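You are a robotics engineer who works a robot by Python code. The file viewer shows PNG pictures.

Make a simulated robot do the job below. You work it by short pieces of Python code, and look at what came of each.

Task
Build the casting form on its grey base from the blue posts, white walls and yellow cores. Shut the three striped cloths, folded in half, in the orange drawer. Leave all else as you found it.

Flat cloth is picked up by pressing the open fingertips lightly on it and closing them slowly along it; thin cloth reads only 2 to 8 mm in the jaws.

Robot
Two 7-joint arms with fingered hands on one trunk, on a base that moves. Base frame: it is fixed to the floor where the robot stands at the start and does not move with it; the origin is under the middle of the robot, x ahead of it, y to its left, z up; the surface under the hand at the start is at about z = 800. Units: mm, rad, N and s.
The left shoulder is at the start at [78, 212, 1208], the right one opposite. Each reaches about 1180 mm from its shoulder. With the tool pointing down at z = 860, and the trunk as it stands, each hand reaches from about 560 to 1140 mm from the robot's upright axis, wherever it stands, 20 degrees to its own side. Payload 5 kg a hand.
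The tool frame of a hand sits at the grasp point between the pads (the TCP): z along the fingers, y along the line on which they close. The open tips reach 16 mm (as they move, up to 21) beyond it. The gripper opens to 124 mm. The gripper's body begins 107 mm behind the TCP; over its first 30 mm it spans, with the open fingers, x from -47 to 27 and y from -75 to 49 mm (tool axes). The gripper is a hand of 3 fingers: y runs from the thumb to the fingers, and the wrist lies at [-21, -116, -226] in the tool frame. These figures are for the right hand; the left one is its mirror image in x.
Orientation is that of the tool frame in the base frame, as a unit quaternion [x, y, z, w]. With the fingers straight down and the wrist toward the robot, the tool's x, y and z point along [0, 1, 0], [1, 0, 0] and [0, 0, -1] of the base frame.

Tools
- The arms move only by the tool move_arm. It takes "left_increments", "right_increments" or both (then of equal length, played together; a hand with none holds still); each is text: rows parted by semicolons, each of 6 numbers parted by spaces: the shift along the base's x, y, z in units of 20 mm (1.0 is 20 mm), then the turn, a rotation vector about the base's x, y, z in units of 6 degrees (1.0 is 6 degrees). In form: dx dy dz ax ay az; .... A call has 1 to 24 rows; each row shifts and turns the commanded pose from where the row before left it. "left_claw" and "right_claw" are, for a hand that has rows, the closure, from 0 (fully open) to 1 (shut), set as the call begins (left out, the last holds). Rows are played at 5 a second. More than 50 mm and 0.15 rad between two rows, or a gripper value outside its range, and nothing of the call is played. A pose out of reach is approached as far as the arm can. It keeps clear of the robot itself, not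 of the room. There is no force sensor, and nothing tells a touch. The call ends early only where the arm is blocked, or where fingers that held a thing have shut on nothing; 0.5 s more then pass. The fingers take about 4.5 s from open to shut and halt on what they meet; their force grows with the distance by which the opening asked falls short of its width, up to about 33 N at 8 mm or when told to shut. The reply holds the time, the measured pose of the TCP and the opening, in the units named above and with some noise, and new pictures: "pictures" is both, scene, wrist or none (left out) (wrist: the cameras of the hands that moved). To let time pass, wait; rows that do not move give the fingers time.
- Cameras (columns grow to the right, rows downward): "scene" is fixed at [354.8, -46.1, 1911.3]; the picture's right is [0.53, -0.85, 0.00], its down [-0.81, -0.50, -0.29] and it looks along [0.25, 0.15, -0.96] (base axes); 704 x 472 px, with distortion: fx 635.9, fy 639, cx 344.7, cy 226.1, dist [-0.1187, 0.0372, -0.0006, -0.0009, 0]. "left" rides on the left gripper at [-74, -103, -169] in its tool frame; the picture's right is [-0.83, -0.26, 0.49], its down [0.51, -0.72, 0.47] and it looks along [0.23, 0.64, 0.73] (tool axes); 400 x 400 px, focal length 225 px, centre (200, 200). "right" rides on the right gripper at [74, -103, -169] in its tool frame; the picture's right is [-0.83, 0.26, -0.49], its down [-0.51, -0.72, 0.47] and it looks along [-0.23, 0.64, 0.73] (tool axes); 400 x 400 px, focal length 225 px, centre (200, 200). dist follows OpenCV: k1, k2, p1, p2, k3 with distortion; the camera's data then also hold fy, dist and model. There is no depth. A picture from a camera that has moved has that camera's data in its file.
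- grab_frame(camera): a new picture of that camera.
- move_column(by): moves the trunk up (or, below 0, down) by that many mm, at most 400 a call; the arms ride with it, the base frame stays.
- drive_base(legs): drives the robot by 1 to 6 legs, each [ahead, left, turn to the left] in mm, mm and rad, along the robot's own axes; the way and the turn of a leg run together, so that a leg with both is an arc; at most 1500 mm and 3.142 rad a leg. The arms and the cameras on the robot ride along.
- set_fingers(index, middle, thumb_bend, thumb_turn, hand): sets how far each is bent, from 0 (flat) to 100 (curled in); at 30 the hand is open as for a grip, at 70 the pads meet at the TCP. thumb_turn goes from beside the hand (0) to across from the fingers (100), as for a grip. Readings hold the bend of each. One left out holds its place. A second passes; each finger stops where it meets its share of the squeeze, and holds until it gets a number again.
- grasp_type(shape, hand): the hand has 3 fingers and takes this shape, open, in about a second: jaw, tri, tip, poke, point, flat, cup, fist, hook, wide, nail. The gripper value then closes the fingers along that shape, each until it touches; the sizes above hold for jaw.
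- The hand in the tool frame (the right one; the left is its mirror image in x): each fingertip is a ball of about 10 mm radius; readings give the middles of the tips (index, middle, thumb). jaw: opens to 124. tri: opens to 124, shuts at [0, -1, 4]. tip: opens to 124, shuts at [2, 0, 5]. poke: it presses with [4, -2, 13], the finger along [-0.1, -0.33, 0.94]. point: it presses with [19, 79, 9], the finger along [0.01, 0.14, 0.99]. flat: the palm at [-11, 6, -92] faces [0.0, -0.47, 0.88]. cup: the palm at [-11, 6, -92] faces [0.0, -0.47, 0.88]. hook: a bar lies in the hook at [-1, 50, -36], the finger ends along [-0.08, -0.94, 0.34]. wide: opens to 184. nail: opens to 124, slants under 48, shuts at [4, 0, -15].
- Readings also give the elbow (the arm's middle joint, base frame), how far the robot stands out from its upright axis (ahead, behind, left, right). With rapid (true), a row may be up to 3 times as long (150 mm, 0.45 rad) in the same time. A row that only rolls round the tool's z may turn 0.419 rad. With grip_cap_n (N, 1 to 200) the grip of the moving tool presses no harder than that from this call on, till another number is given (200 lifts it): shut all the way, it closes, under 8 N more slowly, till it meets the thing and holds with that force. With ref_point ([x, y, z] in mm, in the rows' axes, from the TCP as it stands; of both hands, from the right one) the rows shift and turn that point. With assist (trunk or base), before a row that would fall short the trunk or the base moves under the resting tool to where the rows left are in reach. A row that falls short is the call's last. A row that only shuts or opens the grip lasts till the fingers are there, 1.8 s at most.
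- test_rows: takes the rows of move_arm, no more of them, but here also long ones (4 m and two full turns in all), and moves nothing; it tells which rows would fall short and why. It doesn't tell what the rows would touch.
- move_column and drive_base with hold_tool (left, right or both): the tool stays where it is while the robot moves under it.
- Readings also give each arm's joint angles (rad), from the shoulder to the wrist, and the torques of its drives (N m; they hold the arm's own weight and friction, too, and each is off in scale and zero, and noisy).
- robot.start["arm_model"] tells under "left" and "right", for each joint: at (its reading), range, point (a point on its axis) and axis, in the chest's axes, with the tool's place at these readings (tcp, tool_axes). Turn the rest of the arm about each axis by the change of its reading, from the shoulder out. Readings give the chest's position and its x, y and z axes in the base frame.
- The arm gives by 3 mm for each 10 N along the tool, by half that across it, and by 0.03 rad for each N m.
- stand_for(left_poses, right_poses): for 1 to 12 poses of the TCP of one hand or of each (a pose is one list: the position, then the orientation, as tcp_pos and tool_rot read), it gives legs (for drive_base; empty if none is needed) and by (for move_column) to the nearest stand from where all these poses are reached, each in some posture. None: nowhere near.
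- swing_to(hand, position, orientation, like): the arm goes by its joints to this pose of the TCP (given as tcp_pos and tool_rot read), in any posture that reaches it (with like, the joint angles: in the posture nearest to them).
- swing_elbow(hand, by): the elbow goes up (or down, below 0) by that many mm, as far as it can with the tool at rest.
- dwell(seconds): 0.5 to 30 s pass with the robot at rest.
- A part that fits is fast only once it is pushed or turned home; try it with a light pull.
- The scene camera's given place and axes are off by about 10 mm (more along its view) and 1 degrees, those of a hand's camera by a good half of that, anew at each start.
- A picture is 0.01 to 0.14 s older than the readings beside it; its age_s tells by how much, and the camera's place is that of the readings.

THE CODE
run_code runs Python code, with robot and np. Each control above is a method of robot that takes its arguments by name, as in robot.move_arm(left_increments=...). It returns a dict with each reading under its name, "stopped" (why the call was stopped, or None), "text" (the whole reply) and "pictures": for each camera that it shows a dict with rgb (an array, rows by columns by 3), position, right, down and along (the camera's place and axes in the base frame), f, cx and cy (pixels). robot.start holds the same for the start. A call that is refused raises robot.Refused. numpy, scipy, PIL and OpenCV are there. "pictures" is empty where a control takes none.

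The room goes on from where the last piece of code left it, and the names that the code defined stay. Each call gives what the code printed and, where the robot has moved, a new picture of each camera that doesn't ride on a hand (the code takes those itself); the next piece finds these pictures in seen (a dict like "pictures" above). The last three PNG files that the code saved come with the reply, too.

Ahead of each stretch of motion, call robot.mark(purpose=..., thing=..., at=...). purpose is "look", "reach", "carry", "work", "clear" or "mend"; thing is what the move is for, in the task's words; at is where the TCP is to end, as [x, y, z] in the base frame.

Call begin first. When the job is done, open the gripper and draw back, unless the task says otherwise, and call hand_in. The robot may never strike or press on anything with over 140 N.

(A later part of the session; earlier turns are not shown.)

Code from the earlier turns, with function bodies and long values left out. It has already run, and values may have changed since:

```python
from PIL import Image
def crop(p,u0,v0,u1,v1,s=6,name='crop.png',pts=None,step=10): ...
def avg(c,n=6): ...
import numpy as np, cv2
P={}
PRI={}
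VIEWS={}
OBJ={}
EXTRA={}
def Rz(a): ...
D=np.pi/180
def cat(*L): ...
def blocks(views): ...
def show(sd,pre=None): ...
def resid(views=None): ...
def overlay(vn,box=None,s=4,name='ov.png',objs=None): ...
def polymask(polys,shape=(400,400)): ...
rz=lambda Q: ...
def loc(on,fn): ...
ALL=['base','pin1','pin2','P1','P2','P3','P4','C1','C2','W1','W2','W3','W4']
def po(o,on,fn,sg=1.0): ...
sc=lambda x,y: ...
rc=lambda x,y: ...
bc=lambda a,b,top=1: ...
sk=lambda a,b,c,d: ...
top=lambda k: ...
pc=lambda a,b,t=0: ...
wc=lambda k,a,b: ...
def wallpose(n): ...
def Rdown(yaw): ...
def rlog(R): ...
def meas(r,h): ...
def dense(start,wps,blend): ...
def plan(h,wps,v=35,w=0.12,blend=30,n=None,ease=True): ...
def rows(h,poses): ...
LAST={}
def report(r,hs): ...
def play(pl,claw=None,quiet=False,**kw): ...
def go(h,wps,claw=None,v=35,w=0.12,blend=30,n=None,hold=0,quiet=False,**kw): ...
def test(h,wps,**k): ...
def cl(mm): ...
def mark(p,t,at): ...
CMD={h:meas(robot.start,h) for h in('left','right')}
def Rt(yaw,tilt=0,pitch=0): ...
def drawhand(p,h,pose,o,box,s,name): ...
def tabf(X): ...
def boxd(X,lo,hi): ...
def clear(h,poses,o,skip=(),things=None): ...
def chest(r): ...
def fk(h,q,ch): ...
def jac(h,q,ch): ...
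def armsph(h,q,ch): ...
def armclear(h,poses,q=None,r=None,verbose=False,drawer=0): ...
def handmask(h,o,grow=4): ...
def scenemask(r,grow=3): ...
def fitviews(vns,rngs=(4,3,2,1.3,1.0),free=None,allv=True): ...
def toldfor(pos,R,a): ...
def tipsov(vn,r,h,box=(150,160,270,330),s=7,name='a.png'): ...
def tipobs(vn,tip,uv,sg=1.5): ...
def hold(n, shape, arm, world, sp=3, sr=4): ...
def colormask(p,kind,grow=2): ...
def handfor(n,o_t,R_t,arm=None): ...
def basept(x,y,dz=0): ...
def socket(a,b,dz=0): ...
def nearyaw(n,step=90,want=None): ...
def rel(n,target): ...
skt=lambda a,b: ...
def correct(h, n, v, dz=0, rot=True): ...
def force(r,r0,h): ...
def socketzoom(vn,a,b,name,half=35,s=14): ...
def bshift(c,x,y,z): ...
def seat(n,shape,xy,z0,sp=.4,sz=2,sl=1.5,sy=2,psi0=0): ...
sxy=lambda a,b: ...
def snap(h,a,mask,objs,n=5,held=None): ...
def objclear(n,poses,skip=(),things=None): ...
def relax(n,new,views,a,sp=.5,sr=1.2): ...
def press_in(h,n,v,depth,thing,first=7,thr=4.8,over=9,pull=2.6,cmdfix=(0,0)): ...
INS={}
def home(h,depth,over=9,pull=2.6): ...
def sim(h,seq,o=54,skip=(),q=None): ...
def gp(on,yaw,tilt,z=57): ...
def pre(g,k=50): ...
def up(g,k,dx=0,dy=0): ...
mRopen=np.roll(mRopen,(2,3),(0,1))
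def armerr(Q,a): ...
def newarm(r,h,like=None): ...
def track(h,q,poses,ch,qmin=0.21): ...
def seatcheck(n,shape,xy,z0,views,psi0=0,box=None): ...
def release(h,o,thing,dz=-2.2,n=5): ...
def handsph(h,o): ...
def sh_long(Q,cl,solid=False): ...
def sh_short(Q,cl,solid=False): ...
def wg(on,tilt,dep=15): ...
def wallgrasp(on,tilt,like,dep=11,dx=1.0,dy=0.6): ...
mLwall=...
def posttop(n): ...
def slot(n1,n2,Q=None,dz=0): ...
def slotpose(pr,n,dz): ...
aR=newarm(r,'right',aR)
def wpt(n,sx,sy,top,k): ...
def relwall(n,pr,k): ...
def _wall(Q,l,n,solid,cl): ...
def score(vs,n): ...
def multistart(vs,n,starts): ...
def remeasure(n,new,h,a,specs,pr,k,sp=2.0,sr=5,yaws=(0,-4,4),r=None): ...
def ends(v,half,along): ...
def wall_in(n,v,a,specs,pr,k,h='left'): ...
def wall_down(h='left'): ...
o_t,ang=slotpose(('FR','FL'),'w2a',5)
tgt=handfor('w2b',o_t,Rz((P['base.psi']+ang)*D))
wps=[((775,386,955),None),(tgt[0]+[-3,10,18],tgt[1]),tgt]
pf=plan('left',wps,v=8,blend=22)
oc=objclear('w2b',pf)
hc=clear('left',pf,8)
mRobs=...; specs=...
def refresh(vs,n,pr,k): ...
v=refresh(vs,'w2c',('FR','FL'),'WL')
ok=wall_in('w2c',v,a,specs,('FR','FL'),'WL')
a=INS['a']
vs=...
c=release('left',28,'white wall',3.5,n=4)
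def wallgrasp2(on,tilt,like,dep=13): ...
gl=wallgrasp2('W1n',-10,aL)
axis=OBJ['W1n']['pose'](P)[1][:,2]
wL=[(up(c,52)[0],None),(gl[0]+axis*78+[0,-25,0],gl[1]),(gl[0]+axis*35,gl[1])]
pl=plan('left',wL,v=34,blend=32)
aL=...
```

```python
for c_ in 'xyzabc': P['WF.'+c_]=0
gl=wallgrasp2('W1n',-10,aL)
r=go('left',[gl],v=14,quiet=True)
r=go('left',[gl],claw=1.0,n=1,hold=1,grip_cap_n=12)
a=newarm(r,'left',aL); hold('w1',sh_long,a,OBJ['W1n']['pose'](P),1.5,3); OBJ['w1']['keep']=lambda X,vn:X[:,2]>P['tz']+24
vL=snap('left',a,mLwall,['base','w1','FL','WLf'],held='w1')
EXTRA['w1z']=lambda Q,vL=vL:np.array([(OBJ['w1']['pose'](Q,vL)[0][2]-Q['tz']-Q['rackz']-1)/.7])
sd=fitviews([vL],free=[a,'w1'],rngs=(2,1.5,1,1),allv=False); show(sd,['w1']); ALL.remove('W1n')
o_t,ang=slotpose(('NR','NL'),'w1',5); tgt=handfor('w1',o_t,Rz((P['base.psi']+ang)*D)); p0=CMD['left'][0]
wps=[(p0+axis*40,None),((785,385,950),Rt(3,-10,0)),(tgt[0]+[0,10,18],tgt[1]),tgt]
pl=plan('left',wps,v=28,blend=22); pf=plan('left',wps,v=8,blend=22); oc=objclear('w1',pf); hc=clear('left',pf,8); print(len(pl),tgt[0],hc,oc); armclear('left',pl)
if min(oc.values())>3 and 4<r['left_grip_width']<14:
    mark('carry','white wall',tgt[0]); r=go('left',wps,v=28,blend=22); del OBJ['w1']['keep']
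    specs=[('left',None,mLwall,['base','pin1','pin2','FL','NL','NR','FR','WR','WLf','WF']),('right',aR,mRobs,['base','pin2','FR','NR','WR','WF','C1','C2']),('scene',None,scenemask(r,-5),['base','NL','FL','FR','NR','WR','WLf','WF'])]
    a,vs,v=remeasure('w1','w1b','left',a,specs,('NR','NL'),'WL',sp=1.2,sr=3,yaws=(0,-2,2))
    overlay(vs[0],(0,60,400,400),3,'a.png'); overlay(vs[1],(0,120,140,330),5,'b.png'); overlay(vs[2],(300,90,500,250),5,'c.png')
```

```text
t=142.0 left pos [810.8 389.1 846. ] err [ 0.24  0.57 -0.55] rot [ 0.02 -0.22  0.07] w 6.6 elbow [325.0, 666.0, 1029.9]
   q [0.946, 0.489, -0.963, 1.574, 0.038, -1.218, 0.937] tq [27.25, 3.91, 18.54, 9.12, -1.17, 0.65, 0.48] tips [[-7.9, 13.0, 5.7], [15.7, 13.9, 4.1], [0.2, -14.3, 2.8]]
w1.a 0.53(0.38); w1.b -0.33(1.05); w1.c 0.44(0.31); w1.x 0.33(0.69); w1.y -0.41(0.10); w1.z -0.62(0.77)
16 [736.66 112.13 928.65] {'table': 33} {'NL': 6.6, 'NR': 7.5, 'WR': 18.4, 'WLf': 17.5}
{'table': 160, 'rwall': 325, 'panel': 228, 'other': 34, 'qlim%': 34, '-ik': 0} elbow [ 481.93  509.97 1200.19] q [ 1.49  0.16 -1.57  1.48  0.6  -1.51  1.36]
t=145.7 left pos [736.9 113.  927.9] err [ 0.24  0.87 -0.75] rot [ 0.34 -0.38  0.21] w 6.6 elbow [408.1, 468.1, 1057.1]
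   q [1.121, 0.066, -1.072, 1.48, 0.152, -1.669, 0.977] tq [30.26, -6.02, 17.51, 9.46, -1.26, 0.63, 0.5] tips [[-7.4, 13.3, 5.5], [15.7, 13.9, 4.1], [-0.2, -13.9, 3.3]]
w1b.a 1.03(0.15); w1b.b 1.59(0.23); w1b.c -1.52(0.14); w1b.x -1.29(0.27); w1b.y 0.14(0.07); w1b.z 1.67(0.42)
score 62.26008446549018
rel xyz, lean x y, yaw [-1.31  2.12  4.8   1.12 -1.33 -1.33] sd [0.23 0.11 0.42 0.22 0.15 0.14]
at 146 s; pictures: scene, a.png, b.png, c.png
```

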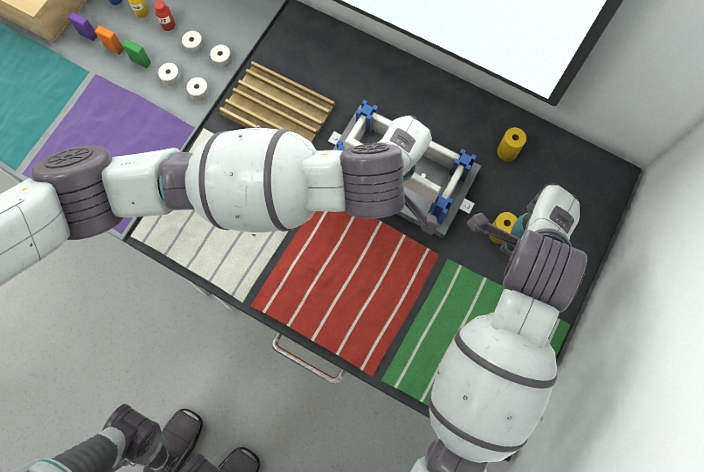

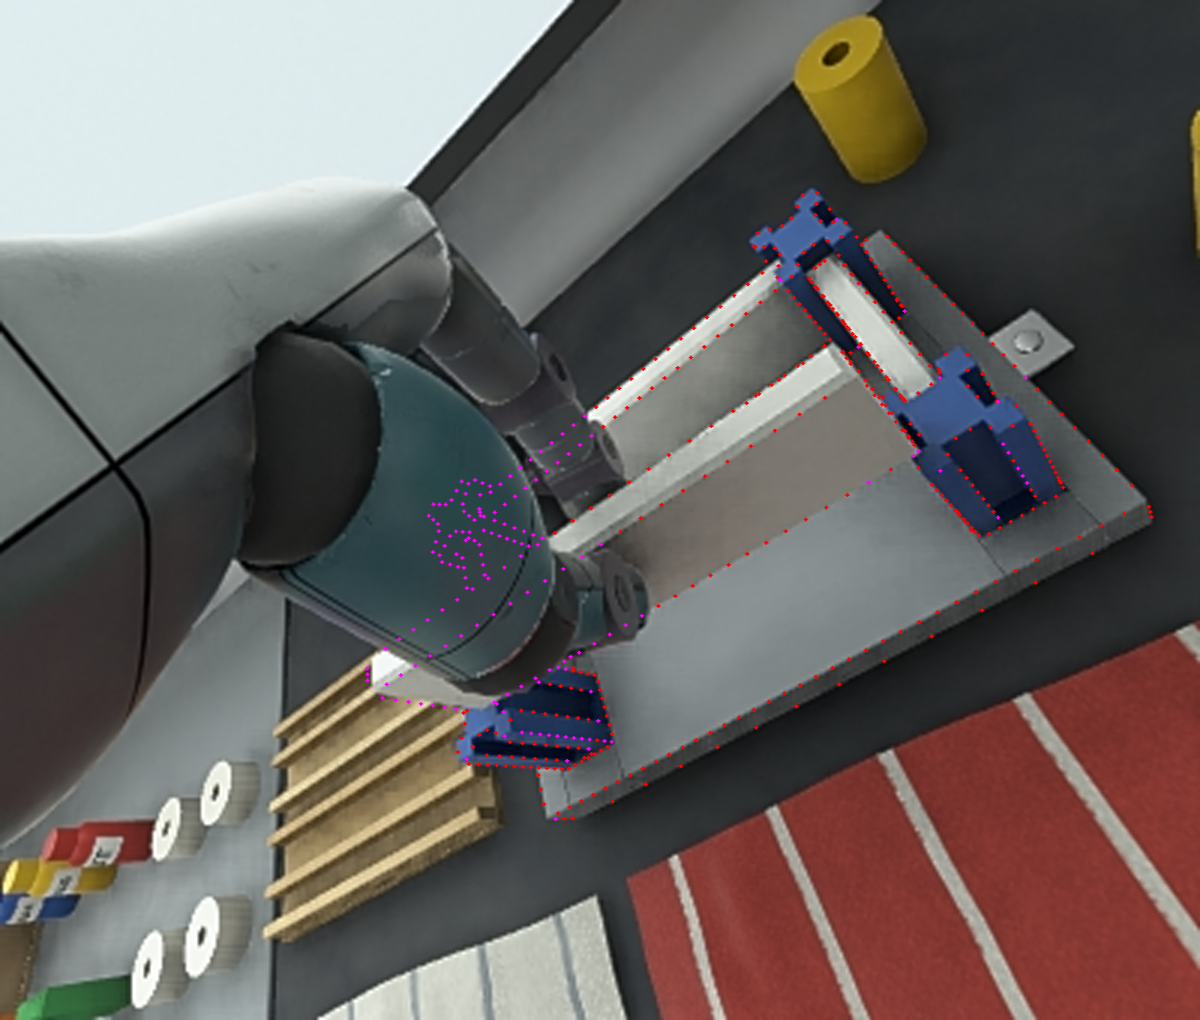

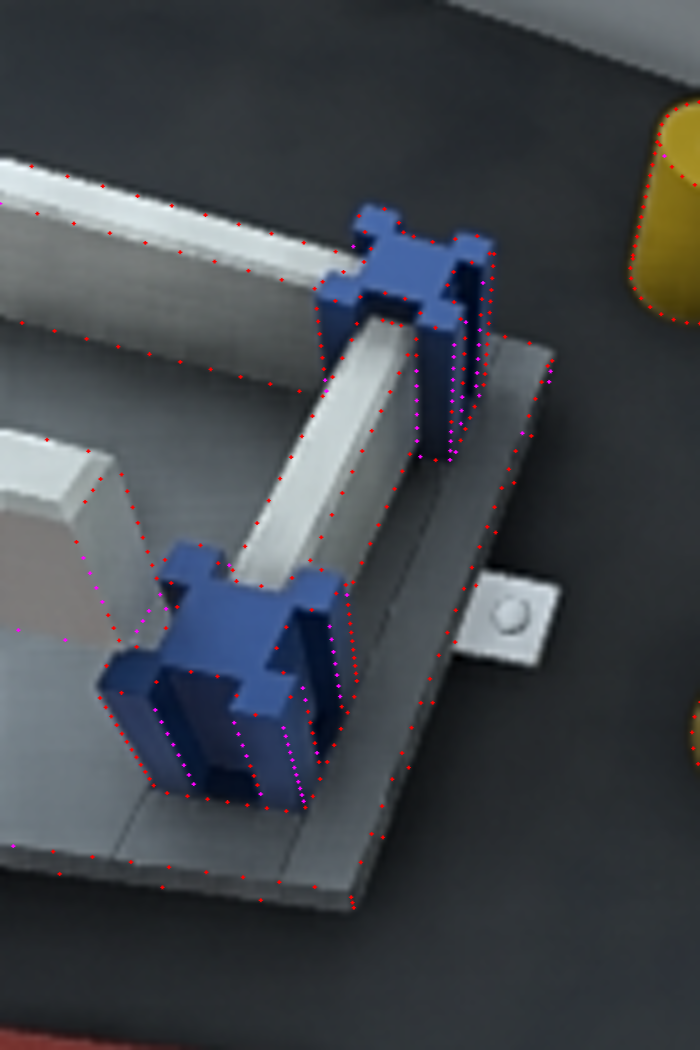

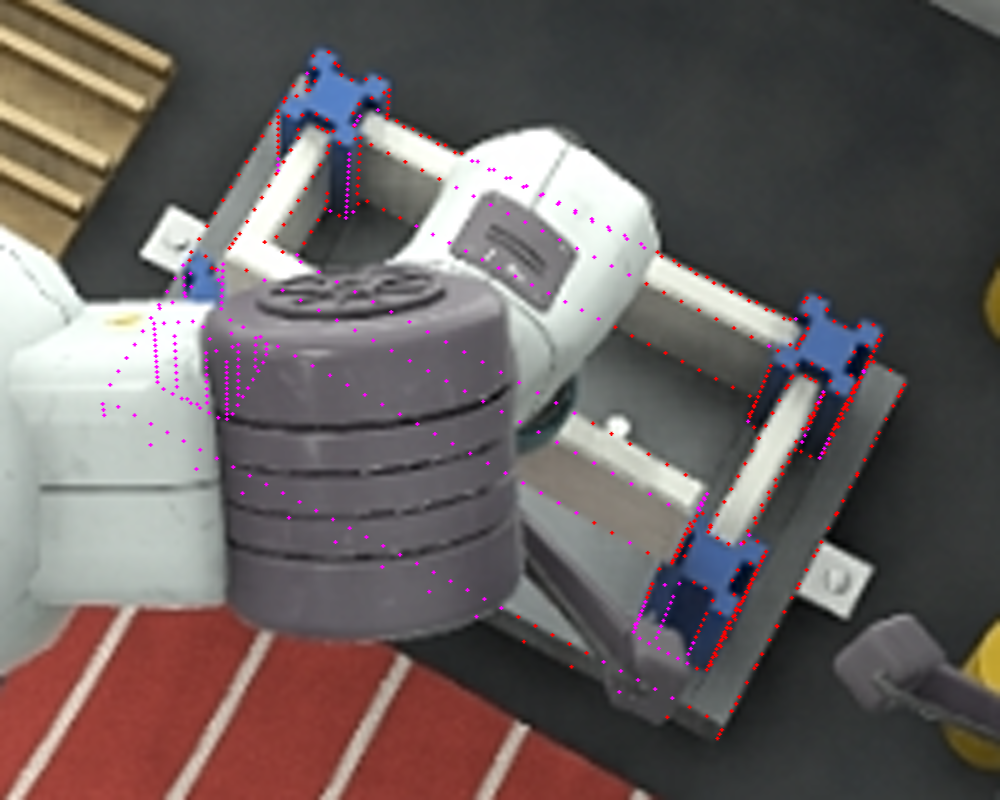

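```python
mLwall=polymask([[(0,130),(125,112),(155,135),(195,190),(210,212),(208,222),(183,236),(183,243),(204,240),(217,252),(218,268),(208,277),(192,280),(182,288),(166,294),(150,291),(110,269),(81,252),(48,303),(0,350)]])
VIEWS[vs[0]]['mask']=mLwall; specs[0]=('left',None,mLwall,specs[0][3])
VIEWS[vs[2]]['mask']=VIEWS[vs[2]]['mask']&~polymask([[(340,128),(362,128),(362,143),(345,147)]],(472,704))
for c_ in 'xyzabc': PRI['w1b.'+c_]=(0,2.5 if c_ in 'xyz' else 4)
print(multistart(vs,'w1b',[{},{'x':2},{'y':-1.5},{'z':-2},{'c':-1},{'c':1},{'a':-1},{'b':-2}]))
v=refresh(vs,'w1b',('NR','NL'),'WL'); resid(vs)
overlay(vs[0],(105,250,230,330),9,'a.png'); overlay(vs[0],(220,150,340,250),9,'b.png'); overlay(vs[1],(0,190,70,280),10,'c.png')
```

```text
71.94413297237965
FR.a 0.55(0.17); FR.b -0.40(0.30); FR.c 0.64(0.23); FR.x 0.38(0.35); FR.y 0.55(0.20); FR.z -0.19(0.25); NL.a 0.28(0.40); NL.b 0.81(0.28); NL.c -0.39(0.52); NL.x -0.20(0.25); NL.y 0.06(0.35); NL.z -0.18(0.33); NR.a 0.25(0.14); NR.b 0.36(0.24); NR.c 0.47(0.22); NR.x 0.38(0.26); NR.y 0.03(0.15); NR.z -0.56(0.28); t9.a 0.23(0.32); t9.b -0.56(0.35); t9.c -0.98(0.60); t9.x -0.03(0.38); t9.y 0.12(0.36); t9.z 0.00(0.40)
[array([-46.16, -88.91,  82.88]), array([-46.14,  88.31,  83.44])] 181.22639181290373
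rel xyz, lean x y, yaw [-0.89  1.92  3.82  1.38 -0.88 -1.69] sd [0.2  0.22 0.28 0.2  0.11 0.11]
('L144', 'base') 109 0.09 | ('L144', 'NL') 54 0.16 | ('L144', 'NR') 59 0.13 | ('L144', 'FR') 61 0.17 | ('L144', 'WR') 41 0.12 | ('L144', 'WF') 34 0.21 | ('R146', 'base') 68 0.19 | ('R146', 'pin2') 2 0.35 | ('R146', 'FR') 56 0.27 | ('R146', 'NR') 56 0.20 | ('R146', 'WR') 34 0.11 | ('R146', 'WF') 29 0.18 | ('R146', 'C1') 78 0.11 | ('R146', 'C2') 77 0.09 | ('S147', 'base') 100 0.15 | ('S147', 'NL') 4 0.11 | ('S147', 'FL') 57 0.24 | ('S147', 'FR') 81 0.12 | ('S147', 'NR') 72 0.11 | ('S147', 'WR') 39 0.26 | ('S147', 'WLf') 28 0.12 | ('S147', 'WF') 41 0.20 | ('L144', 'w1b') 68 0.17 | ('R146', 'w1b') 16 0.14 | ('S147', 'w1b') 32 0.19 |
at 146 s; pictures: a.png, b.png, c.png
```

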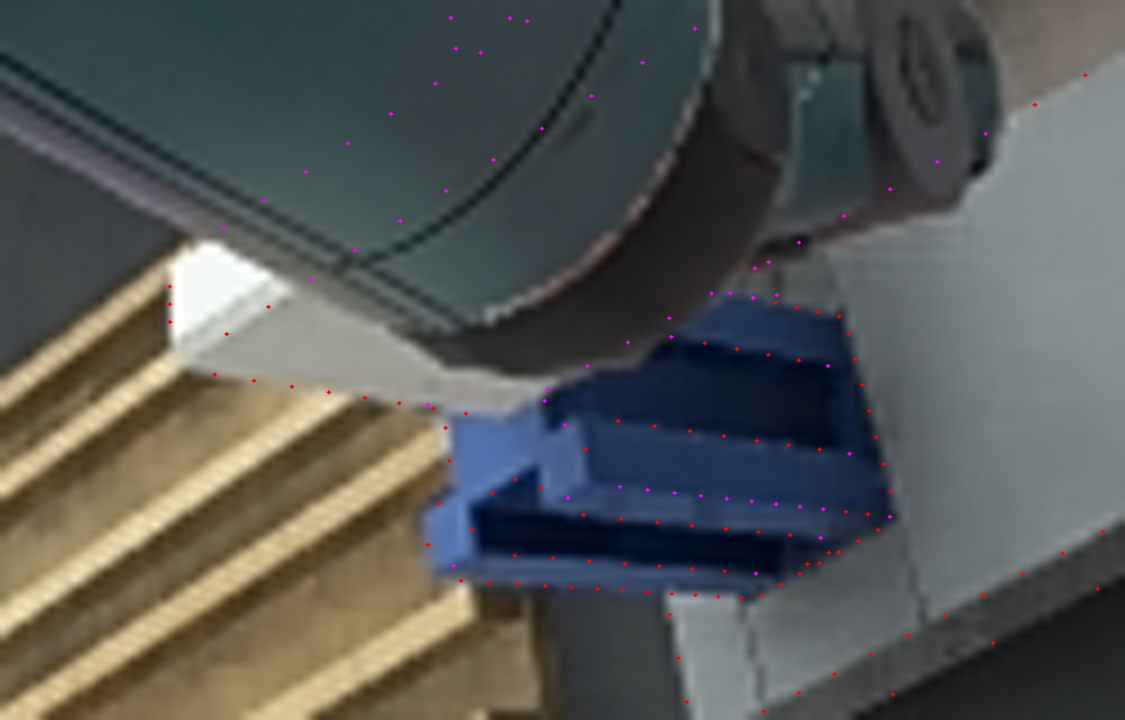

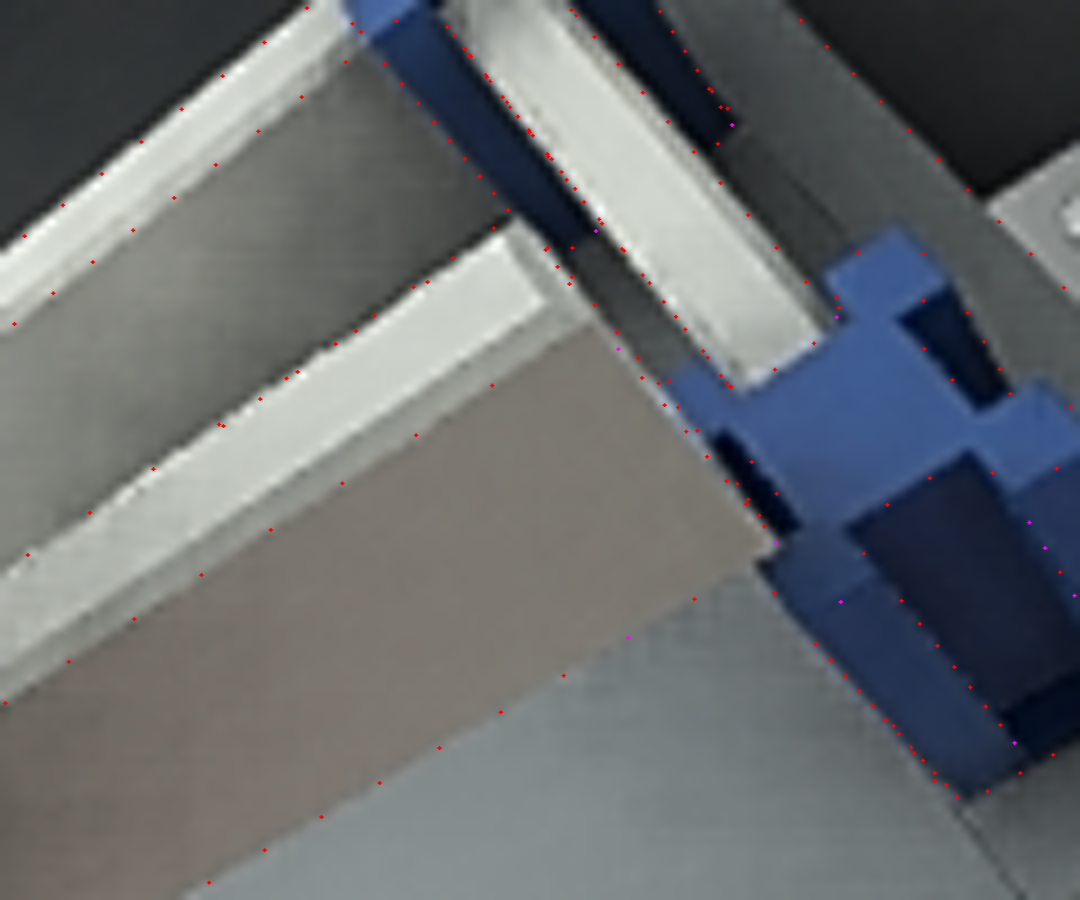

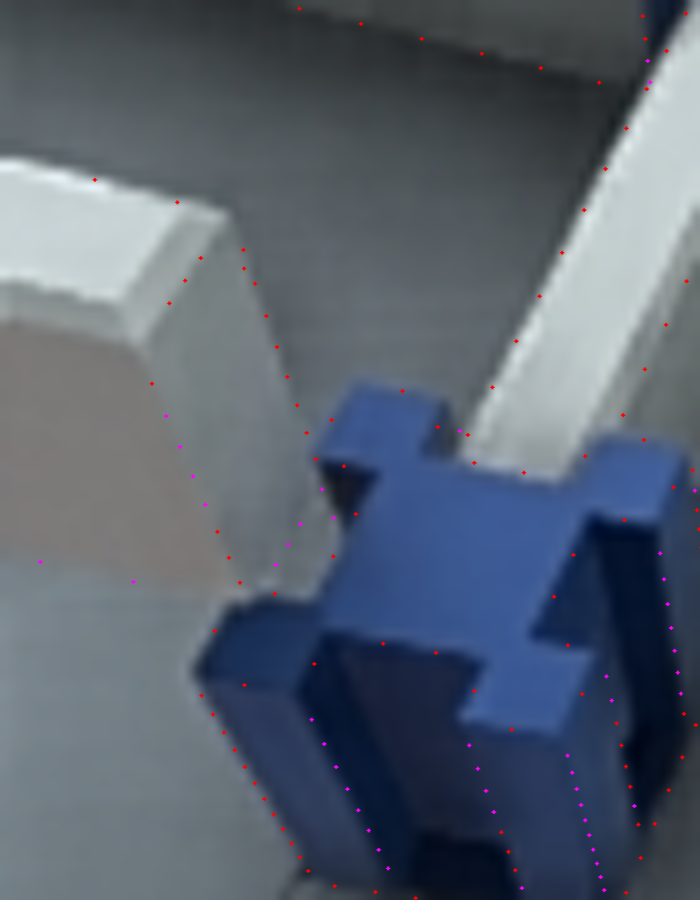

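```python
ok=wall_in('w1b',v,a,specs,('NR','NL'),'WL'); print(ok); a=INS['a']
Image.fromarray(avg('left',2)['rgb']).resize((1000,1000),Image.LANCZOS).save('a.png'); crop(avg('right',2),0,120,140,330,5,'b.png')
```

```text
t=147.4 left pos [736.8 111.5 917.8] err [ 0.12  0.66 -1.06] rot [ 0.12  0.02 -0.18] w 6.3 elbow [402.0, 468.0, 1050.0]
   q [1.101, 0.066, -1.073, 1.478, 0.122, -1.653, 1.011] tq [31.02, -7.04, 17.0, 9.28, -1.42, 0.68, 0.46] tips [[-7.4, 13.3, 5.5], [15.7, 13.9, 4.1], [-0.7, -13.8, 4.7]]
in 6.281272815814418 [ 1.27 -1.52 -0.22]
w1bi.a 0.31(0.11); w1bi.b -0.36(0.19); w1bi.c 0.45(0.08); w1bi.x 0.07(0.13); w1bi.y 0.35(0.07); w1bi.z -0.27(0.19)
score 70.97855342071952
rel xyz, lean x y, yaw [-0.09  0.19 -6.65  0.13 -0.06  0.03] sd [0.15 0.1  0.22 0.19 0.11 0.08]
t=149.5 left pos [737.2 110.9 863.9] err [0.52 0.06 4.52] rot [ 0.05 -0.24 -0.11] w 6.6 elbow [387.9, 465.9, 1033.9]
   q [1.058, 0.063, -1.105, 1.41, 0.087, -1.562, 1.04] tq [24.3, -5.54, 11.94, 7.05, -0.07, 0.35, 0.45] tips [[-7.4, 11.5, 4.5], [15.7, 13.9, 4.1], [0.2, -14.5, 3.6]]
in 60.181272815814395 [-1.5  -1.81 -8.8 ]
True
at 149 s; pictures: scene, a.png, b.png
```

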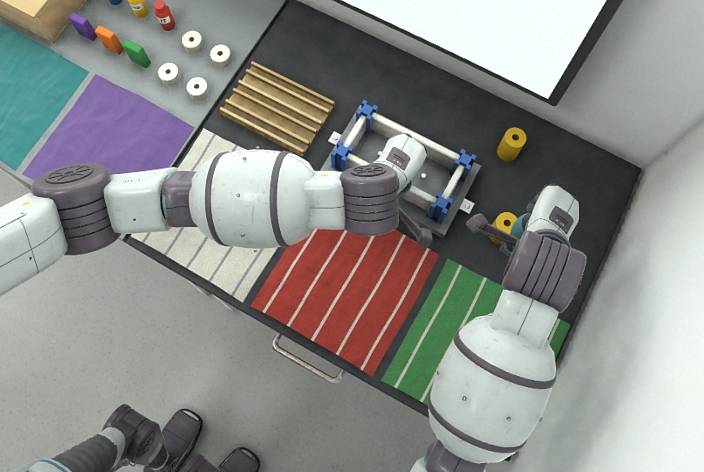

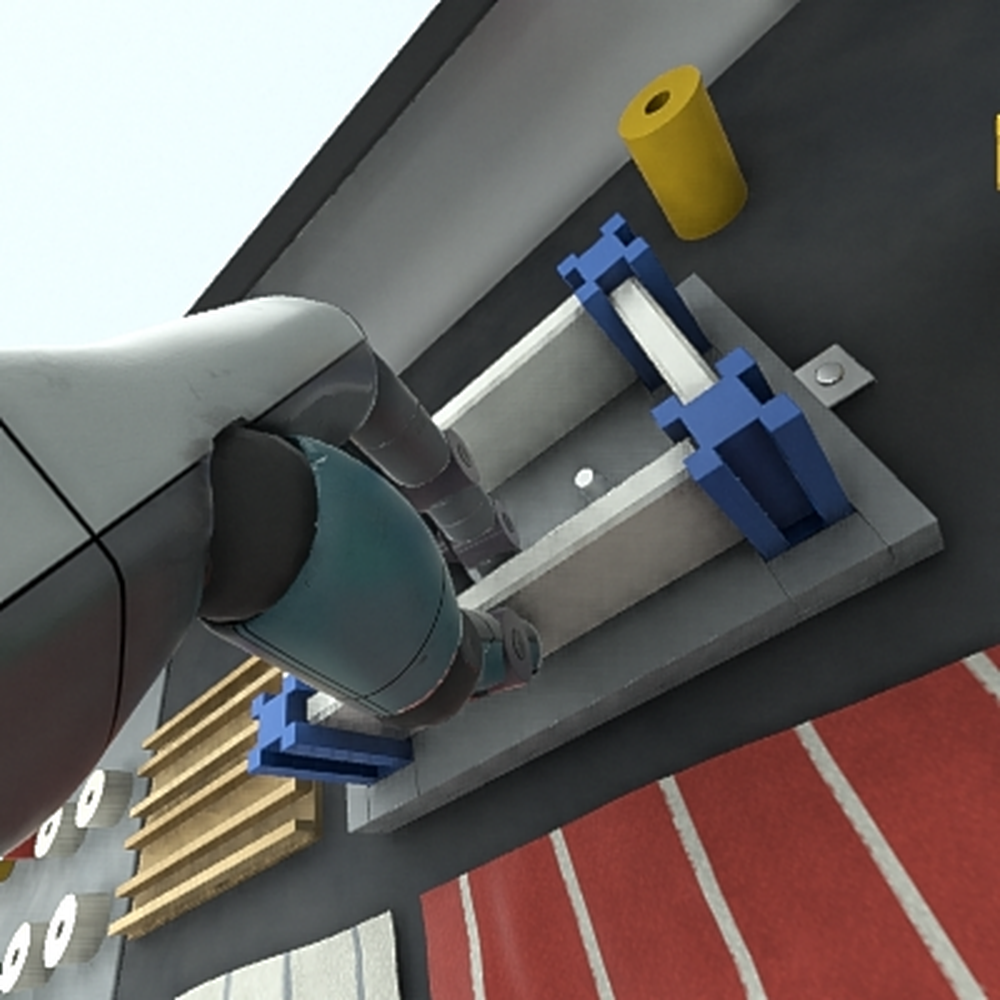

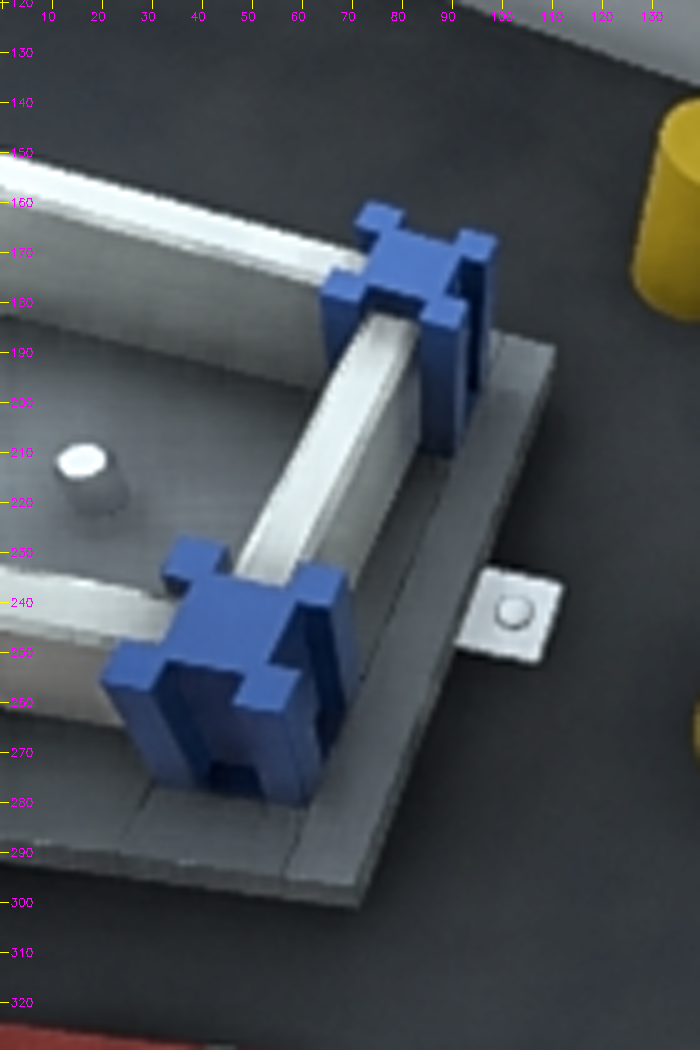

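```python
import inspect
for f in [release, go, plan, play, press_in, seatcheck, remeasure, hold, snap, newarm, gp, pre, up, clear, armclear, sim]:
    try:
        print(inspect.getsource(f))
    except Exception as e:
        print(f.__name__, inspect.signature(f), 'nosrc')
print(CMD)
print({k:round(v,2) for k,v in P.items() if k.startswith(('C1','C2','pin','B'))})
p=avg('scene',3)
from PIL import Image
Image.fromarray(p['rgb'].astype(np.uint8)).resize((1408,944)).save('s.png')
```

```text
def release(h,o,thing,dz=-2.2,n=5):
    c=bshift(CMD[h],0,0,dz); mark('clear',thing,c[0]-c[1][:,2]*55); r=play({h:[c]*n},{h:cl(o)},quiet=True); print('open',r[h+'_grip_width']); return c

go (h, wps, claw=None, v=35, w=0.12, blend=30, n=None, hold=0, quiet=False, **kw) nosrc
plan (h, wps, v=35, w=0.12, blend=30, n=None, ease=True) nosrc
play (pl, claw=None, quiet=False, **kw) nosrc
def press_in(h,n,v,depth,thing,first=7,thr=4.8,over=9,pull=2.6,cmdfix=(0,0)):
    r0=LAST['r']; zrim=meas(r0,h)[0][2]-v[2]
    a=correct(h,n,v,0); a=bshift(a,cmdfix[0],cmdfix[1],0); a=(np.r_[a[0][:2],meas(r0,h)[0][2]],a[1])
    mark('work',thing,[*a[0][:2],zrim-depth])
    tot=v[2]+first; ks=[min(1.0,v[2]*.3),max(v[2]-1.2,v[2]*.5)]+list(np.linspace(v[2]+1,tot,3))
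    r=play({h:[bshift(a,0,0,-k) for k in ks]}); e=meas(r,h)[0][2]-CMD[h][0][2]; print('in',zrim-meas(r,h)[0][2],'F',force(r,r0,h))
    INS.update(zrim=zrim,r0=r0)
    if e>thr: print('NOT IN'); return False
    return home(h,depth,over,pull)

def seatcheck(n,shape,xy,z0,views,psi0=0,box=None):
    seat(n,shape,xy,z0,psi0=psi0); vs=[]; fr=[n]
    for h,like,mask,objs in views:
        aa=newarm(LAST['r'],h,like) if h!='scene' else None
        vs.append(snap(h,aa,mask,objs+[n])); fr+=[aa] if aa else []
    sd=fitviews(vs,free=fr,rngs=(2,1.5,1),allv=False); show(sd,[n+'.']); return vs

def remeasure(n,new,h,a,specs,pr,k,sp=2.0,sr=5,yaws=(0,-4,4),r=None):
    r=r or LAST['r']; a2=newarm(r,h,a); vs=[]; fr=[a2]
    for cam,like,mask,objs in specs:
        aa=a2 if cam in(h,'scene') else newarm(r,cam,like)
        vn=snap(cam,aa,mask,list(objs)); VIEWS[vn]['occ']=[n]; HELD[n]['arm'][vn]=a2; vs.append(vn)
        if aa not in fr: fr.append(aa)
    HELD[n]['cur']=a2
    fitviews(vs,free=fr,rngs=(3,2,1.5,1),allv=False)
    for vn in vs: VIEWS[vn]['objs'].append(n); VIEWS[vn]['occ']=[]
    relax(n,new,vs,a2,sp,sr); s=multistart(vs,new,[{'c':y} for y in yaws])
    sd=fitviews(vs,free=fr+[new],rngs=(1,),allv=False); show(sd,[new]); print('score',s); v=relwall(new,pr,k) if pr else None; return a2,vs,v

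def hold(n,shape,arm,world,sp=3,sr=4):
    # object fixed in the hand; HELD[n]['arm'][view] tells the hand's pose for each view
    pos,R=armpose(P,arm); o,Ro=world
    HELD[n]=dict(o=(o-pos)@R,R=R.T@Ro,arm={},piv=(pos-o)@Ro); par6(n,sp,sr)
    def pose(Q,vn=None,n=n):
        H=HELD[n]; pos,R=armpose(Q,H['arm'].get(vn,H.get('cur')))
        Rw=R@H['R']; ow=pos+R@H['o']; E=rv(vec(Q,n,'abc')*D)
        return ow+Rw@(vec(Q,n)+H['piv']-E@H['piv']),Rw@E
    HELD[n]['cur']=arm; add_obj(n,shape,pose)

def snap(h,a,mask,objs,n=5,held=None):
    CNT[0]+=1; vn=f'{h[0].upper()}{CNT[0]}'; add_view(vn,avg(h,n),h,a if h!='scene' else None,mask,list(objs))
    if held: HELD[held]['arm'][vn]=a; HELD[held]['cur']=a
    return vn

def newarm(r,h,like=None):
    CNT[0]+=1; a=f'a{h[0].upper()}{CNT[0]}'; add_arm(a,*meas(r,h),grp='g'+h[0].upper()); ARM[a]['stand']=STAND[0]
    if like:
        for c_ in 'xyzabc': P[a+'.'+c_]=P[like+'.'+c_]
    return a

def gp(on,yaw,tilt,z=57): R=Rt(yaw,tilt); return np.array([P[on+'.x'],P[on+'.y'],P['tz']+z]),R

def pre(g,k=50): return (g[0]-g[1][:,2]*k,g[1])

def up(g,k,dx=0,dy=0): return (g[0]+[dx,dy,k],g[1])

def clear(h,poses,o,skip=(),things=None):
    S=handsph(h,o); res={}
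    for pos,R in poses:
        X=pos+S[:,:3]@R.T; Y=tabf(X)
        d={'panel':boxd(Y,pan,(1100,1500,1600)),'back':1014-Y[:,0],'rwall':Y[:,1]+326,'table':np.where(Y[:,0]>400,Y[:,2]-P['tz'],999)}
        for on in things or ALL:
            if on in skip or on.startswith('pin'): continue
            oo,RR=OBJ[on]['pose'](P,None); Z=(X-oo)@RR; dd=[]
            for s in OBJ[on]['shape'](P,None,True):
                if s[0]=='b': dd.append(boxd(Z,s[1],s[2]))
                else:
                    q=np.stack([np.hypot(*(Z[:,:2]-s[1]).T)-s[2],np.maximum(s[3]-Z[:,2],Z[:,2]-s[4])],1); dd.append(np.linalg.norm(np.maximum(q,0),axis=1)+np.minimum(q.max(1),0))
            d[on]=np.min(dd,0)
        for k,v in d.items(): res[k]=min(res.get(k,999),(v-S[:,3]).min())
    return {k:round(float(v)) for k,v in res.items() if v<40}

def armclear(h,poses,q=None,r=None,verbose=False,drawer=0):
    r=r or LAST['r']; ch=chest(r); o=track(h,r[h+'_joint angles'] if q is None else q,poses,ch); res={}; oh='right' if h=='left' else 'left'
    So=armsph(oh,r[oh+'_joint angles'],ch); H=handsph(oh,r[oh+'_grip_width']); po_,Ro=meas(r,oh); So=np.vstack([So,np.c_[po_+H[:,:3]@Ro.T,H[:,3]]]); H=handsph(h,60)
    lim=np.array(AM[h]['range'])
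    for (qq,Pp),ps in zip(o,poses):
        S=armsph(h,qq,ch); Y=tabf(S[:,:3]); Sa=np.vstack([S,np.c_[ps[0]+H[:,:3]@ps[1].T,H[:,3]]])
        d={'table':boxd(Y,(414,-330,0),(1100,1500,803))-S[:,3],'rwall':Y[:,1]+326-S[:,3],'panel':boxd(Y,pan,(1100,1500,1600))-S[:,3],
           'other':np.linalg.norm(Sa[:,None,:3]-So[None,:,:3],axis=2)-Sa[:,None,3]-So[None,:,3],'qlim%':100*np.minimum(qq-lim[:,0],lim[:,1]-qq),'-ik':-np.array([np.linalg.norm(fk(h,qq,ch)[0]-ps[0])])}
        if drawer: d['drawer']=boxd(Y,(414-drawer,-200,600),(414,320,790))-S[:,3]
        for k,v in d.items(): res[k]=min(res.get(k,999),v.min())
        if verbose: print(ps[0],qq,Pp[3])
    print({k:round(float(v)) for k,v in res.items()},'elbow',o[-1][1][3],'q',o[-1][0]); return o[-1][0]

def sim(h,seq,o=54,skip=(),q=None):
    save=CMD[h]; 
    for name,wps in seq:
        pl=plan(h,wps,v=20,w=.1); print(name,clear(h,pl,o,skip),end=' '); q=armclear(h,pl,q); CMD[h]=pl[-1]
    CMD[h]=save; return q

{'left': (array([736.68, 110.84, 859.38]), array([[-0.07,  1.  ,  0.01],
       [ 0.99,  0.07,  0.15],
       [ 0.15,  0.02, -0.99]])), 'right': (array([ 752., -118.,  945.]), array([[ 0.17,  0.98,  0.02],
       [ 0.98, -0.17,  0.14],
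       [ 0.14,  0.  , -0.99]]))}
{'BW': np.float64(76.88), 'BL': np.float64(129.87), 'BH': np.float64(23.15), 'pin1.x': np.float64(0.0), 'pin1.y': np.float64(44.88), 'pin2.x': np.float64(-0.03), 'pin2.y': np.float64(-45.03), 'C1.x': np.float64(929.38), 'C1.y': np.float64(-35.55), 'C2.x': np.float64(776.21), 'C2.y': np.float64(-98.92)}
at 149 s; pictures: s.png
```

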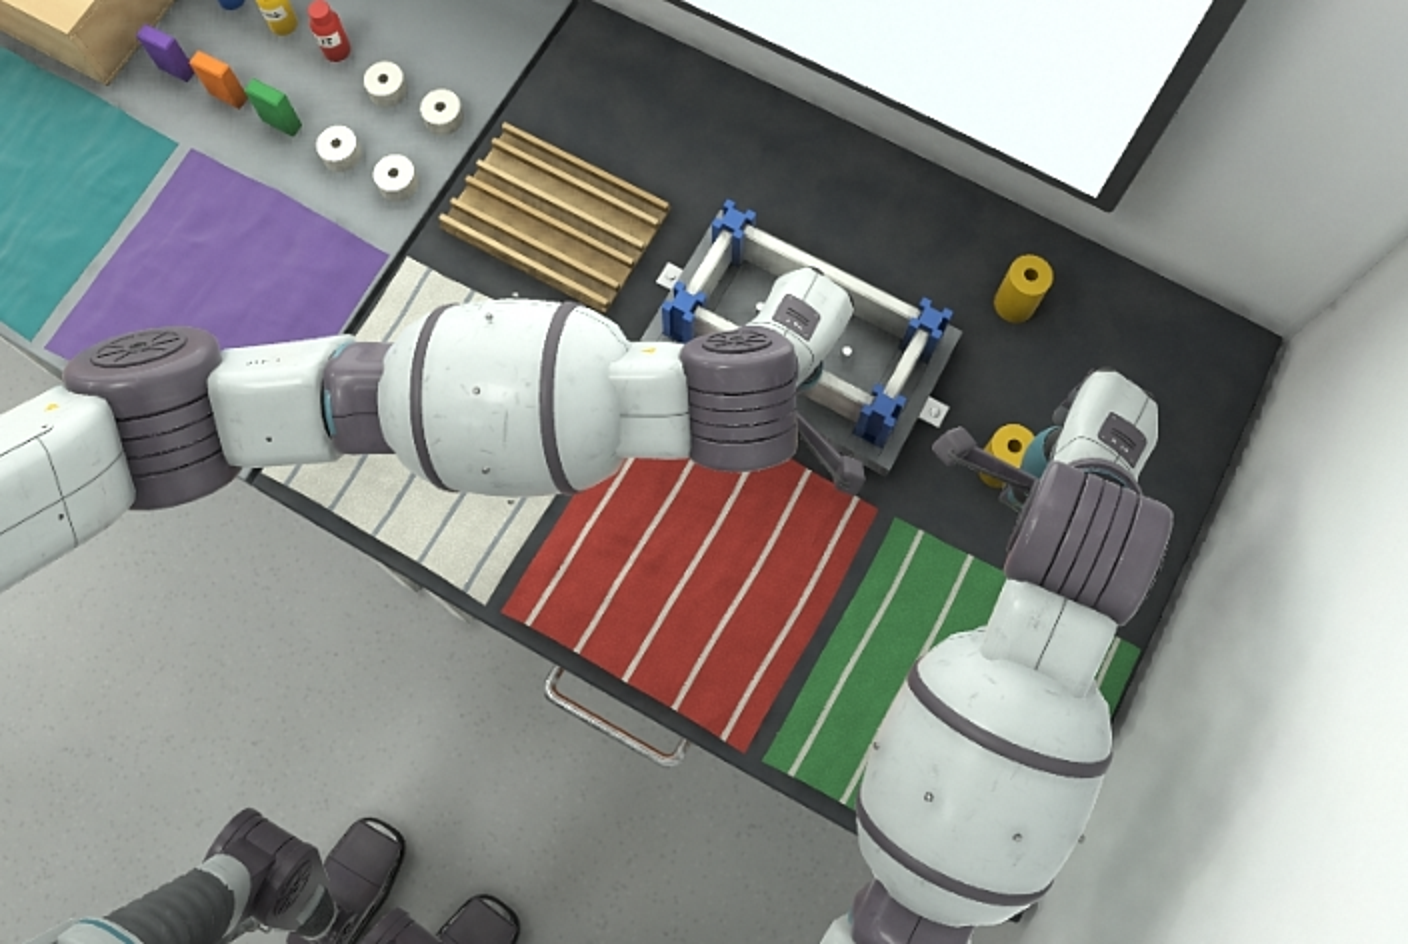

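```python
r=LAST['r']
print(VIEWS['R151']['arm'],VIEWS['R151']['objs'],VIEWS['L149']['objs'])
aRcur=VIEWS['R151']['arm']
objs=['base','FL','NL','FR','NR','WR','WLf','WF']
vs=seatcheck('WN',sh_long,lambda Q:(-Q['SX'],0),0,[('right',aRcur,VIEWS['R151']['mask'],objs+['C1','C2']),('scene',None,scenemask(r),objs+['C1','C2'])])
ALL.append('WN')
overlay(vs[0],(0,0,400,400),3,'ov.png')
Image.fromarray(avg('left',3)['rgb'].astype(np.uint8)).resize((800,800)).save('l.png')
```

```text
aR150 ['base', 'pin2', 'FR', 'NR', 'WR', 'WF', 'C1', 'C2', 'w1bi'] ['base', 'pin1', 'pin2', 'FL', 'NL', 'NR', 'FR', 'WR', 'WLf', 'WF', 'w1bi']
WN.a -1.43(0.39); WN.b 0.35(0.30); WN.c -0.12(0.25); WN.x 0.31(0.33); WN.y 0.53(0.36); WN.z -0.18(1.09)
at 149 s; pictures: ov.png, l.png
```

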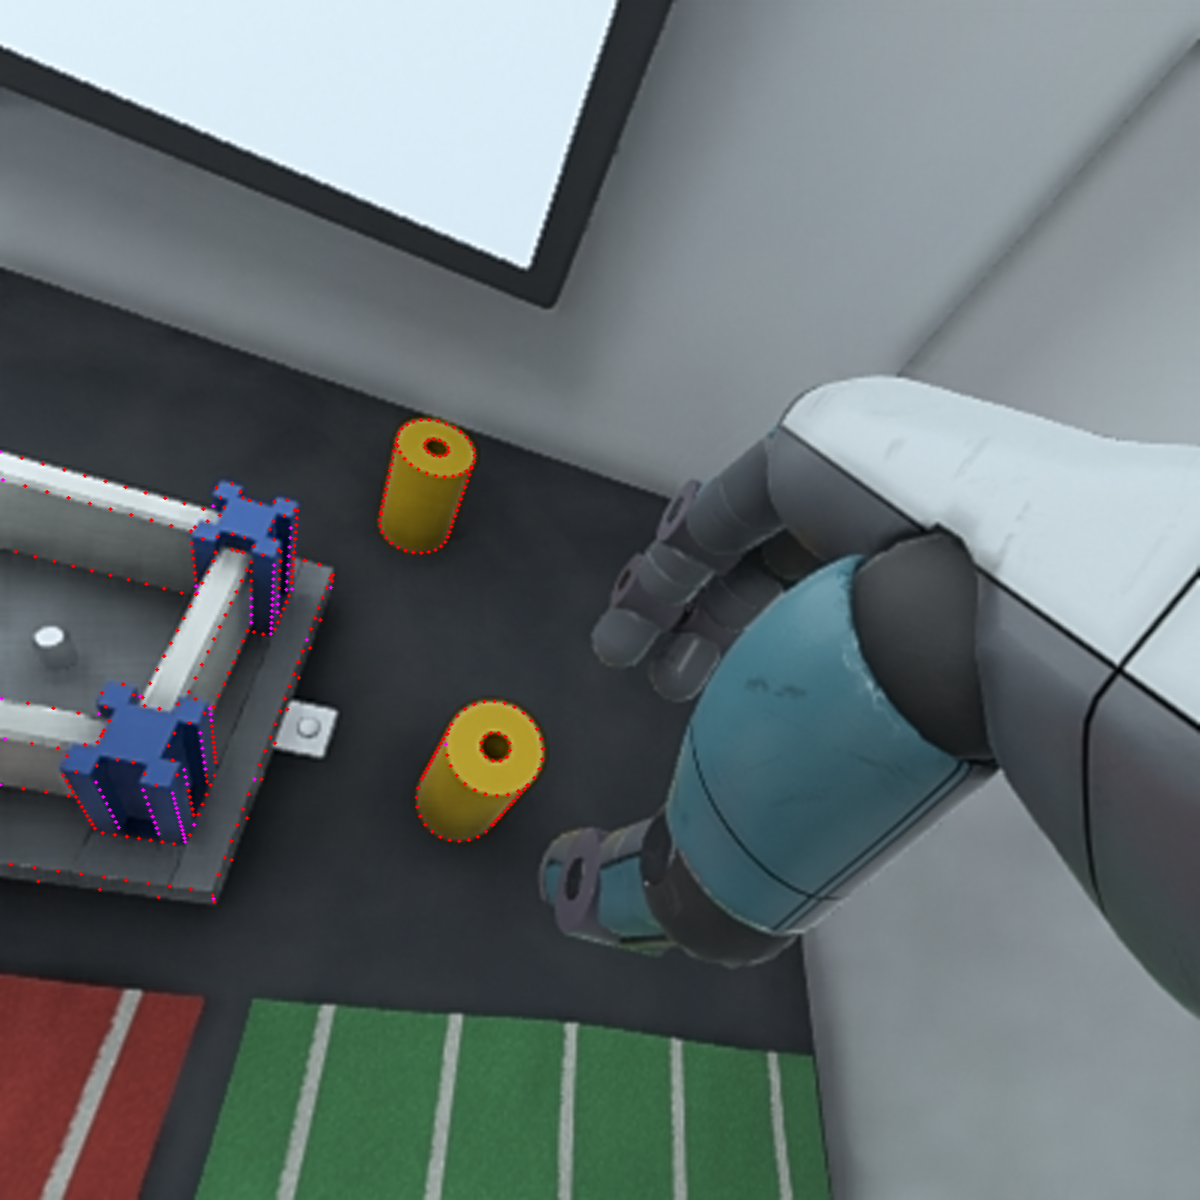

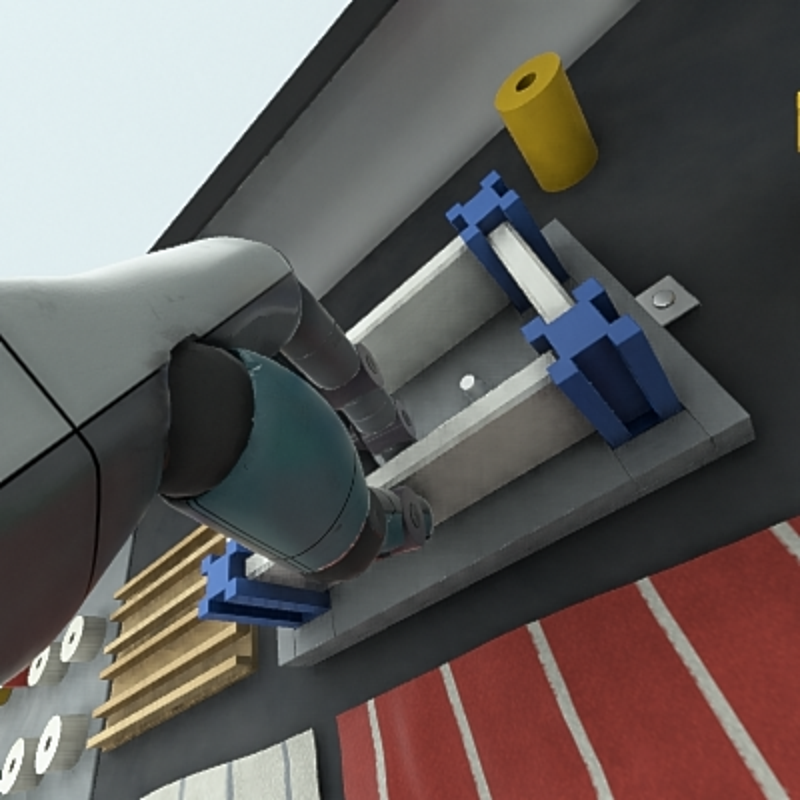

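```python
def handsph(h,o):
    hc=o/2+10; S=[]
    def chain(L):
        for a,b in zip(L,L[1:]):
            for t in(0,.33,.67,1): S.append(np.array(a)*(1-t)+np.array(b)*t)
    for x0,x1 in((8.5,14),(-16,-22)):
        chain([(x0,hc,5,10),(x0,hc*.88+14.5,-12,12.5),((x0+x1)/2,33+.55*hc,-42,13),(x1,39,-85,14)])
    chain([(0,-hc,3,11),(0,-hc*.9-15,-21,14),(0,-(40+.45*hc),-60,18),(-2,-52,-115,24)])
    chain([(-26,22,-105,21),(-26,-20,-130,22)]);chain([(6,22,-105,21),(6,-20,-130,22)])
    chain([(-12,-25,-140,35),(-18,-70,-185,45),(-21,-116,-226,62)]); chain([(74,-103,-169,20),(20,-80,-175,10)])
    S=np.array(S,float)
    if h=='left': S[:,0]*=-1
    return S
r=LAST['r']
print([k for k in r.keys()]); print(r['text'])
for pin in('pin1','pin2'):
  top=basept(P[pin+'.x'],P[pin+'.y'],65)
  for yaw in(-10,-30,-45,-60,-75,-87):
    out=[]
    for tilt in(0,-15):
      for dz in (6,12):
        R=Rt(yaw,tilt); pos=top-[0,0,dz]-R@np.array([-2,0,4.5])
        out.append(tuple(min(clear('right',[(pos,R)],o,skip=('C1','C2')).values()) for o in(38,50)))
    print(pin,yaw,out)
for yaw in(0,-15,-30,-45,-60,-75):
    out=[]
    for tilt in(0,-8,-15,-20):
        R=Rt(yaw,tilt); pos=np.array([P['C1.x'],P['C1.y'],P['tz']+65-10])-R@np.array([-2,0,4.5])
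        out.append(clear('right',[(pos,R),(pos+[0,0,15],R)],62,skip=('C1',)))
    print('C1',yaw,out)
```

```text
['stopped', 'text', 'time_s', 'left_tcp_pos', 'left_tool_rot', 'left_grip_width', 'left_shape', 'left_bend', 'left_fingertips', 'left_joint angles', 'left_joint torques', 'left_elbow', 'right_tcp_pos', 'right_tool_rot', 'right_grip_width', 'right_shape', 'right_bend', 'right_fingertips', 'right_joint angles', 'right_joint torques', 'right_elbow', "left joints allow a turn about the tool's z of", 'trunk travel left (down, up)', 'robot x, y, heading', 'stands out', 'chest position', 'chest axes', 'pictures']
time_s: 149.5
left_tcp_pos: [737.2, 110.9, 863.9]
left_tool_rot: [0.68, 0.729, 0.06, -0.045]
left_grip_width: 6.6
left_shape: jaw
left_bend: [68.0, 68.0, 68.0, 100.0]
left_fingertips: [[-7.4, 11.5, 4.5], [15.7, 13.9, 4.1], [0.2, -14.5, 3.6]]
left_joint angles: [1.058, 0.063, -1.105, 1.41, 0.087, -1.562, 1.04]
left_joint torques: [24.3, -5.54, 11.94, 7.05, -0.07, 0.35, 0.45]
left_elbow: [387.9, 465.9, 1033.9]
right_tcp_pos: [751.1, -118.2, 945.3]
right_tool_rot: [0.764, 0.641, 0.053, -0.042]
right_grip_width: 56.1
right_shape: jaw
right_bend: [52.0, 52.0, 52.0, 100.0]
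right_fingertips: [[9.4, 38.2, 5.0], [-14.4, 38.1, 4.9], [-0.8, -38.7, 3.7]]
right_joint angles: [0.646, 0.532, -0.08, 1.719, 0.494, -1.407, 0.37]
right_joint torques: [29.89, 10.25, 9.58, 16.94, -0.63, 1.93, -0.28]
right_elbow: [226.9, -197.0, 984.1]
left joints allow a turn about the tool's z of: [2.618, -1.222]
trunk travel left (down, up): [-533.0, 31.0]
robot x, y, heading: [0.7, 256.6, 0.011]
stands out: [830.0, 260.0, 300.0, 540.0]
chest position: [8.1, 254.6, 1354.7]
chest axes: [[0.9716, 0.0047, -0.2367], [-0.0049, 1.0, -0.0003], [0.2367, 0.0014, 0.9716]]
pin1 -10 [(3, -1), (0, -5), (5, 1), (2, -3)]
pin1 -30 [(4, 0), (0, -4), (6, 2), (2, -2)]
pin1 -45 [(6, 2), (3, 0), (8, 3), (5, 0)]
pin1 -60 [(10, 6), (7, 4), (9, 5), (5, 1)]
pin1 -75 [(12, 7), (9, 4), (12, 7), (9, 5)]
pin1 -87 [(12, 7), (9, 4), (12, 7), (9, 4)]
pin2 -10 [(3, -1), (0, -5), (5, 1), (2, -3)]
pin2 -30 [(4, 0), (0, -4), (2, -3), (-2, -6)]
pin2 -45 [(6, 3), (3, 0), (6, 3), (2, -1)]
pin2 -60 [(5, 1), (1, -2), (5, 1), (1, -2)]
pin2 -75 [(7, 4), (4, 0), (6, 2), (2, -2)]
pin2 -87 [(9, 6), (6, 2), (5, 3), (2, 0)]
C1 0 [{'panel': -13, 'back': 18, 'base': 37, 'FR': 33}, {'panel': -14, 'back': 19, 'base': 37, 'FR': 38}, {'panel': -15, 'back': 19, 'base': 38}, {'panel': -14, 'back': 19, 'table': 40, 'base': 38}]
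C1 -15 [{'panel': -13, 'back': 18, 'base': 33, 'FR': 24}, {'panel': -14, 'back': 20, 'base': 33, 'FR': 27}, {'panel': -13, 'back': 21, 'base': 34, 'FR': 30}, {'panel': -11, 'back': 23, 'table': 40, 'base': 34, 'FR': 31}]
C1 -30 [{'panel': -13, 'back': 21, 'base': 34, 'FR': 22}, {'panel': -11, 'back': 24, 'base': 34, 'FR': 22}, {'panel': -7, 'back': 27, 'base': 34, 'FR': 22}, {'panel': -4, 'back': 30, 'table': 40, 'base': 34, 'FR': 22}]
C1 -45 [{'panel': -10, 'back': 27, 'base': 38, 'FR': 28}, {'panel': -4, 'back': 32, 'base': 38, 'FR': 25}, {'panel': 2, 'back': 37, 'base': 38, 'FR': 23}, {'panel': 6, 'back': 38, 'table': 40, 'base': 38, 'FR': 21}]
C1 -60 [{'panel': -1, 'back': 37, 'FR': 40}, {'panel': 7, 'FR': 35}, {'panel': 14, 'FR': 30}, {'panel': 18, 'table': 40, 'FR': 26}]
C1 -75 [{'panel': -25, 'back': 15}, {'panel': -1, 'back': 39}, {'panel': 21}, {'panel': 31, 'table': 40, 'FR': 37}]
at 149 s; pictures: none, as the robot has not moved
```

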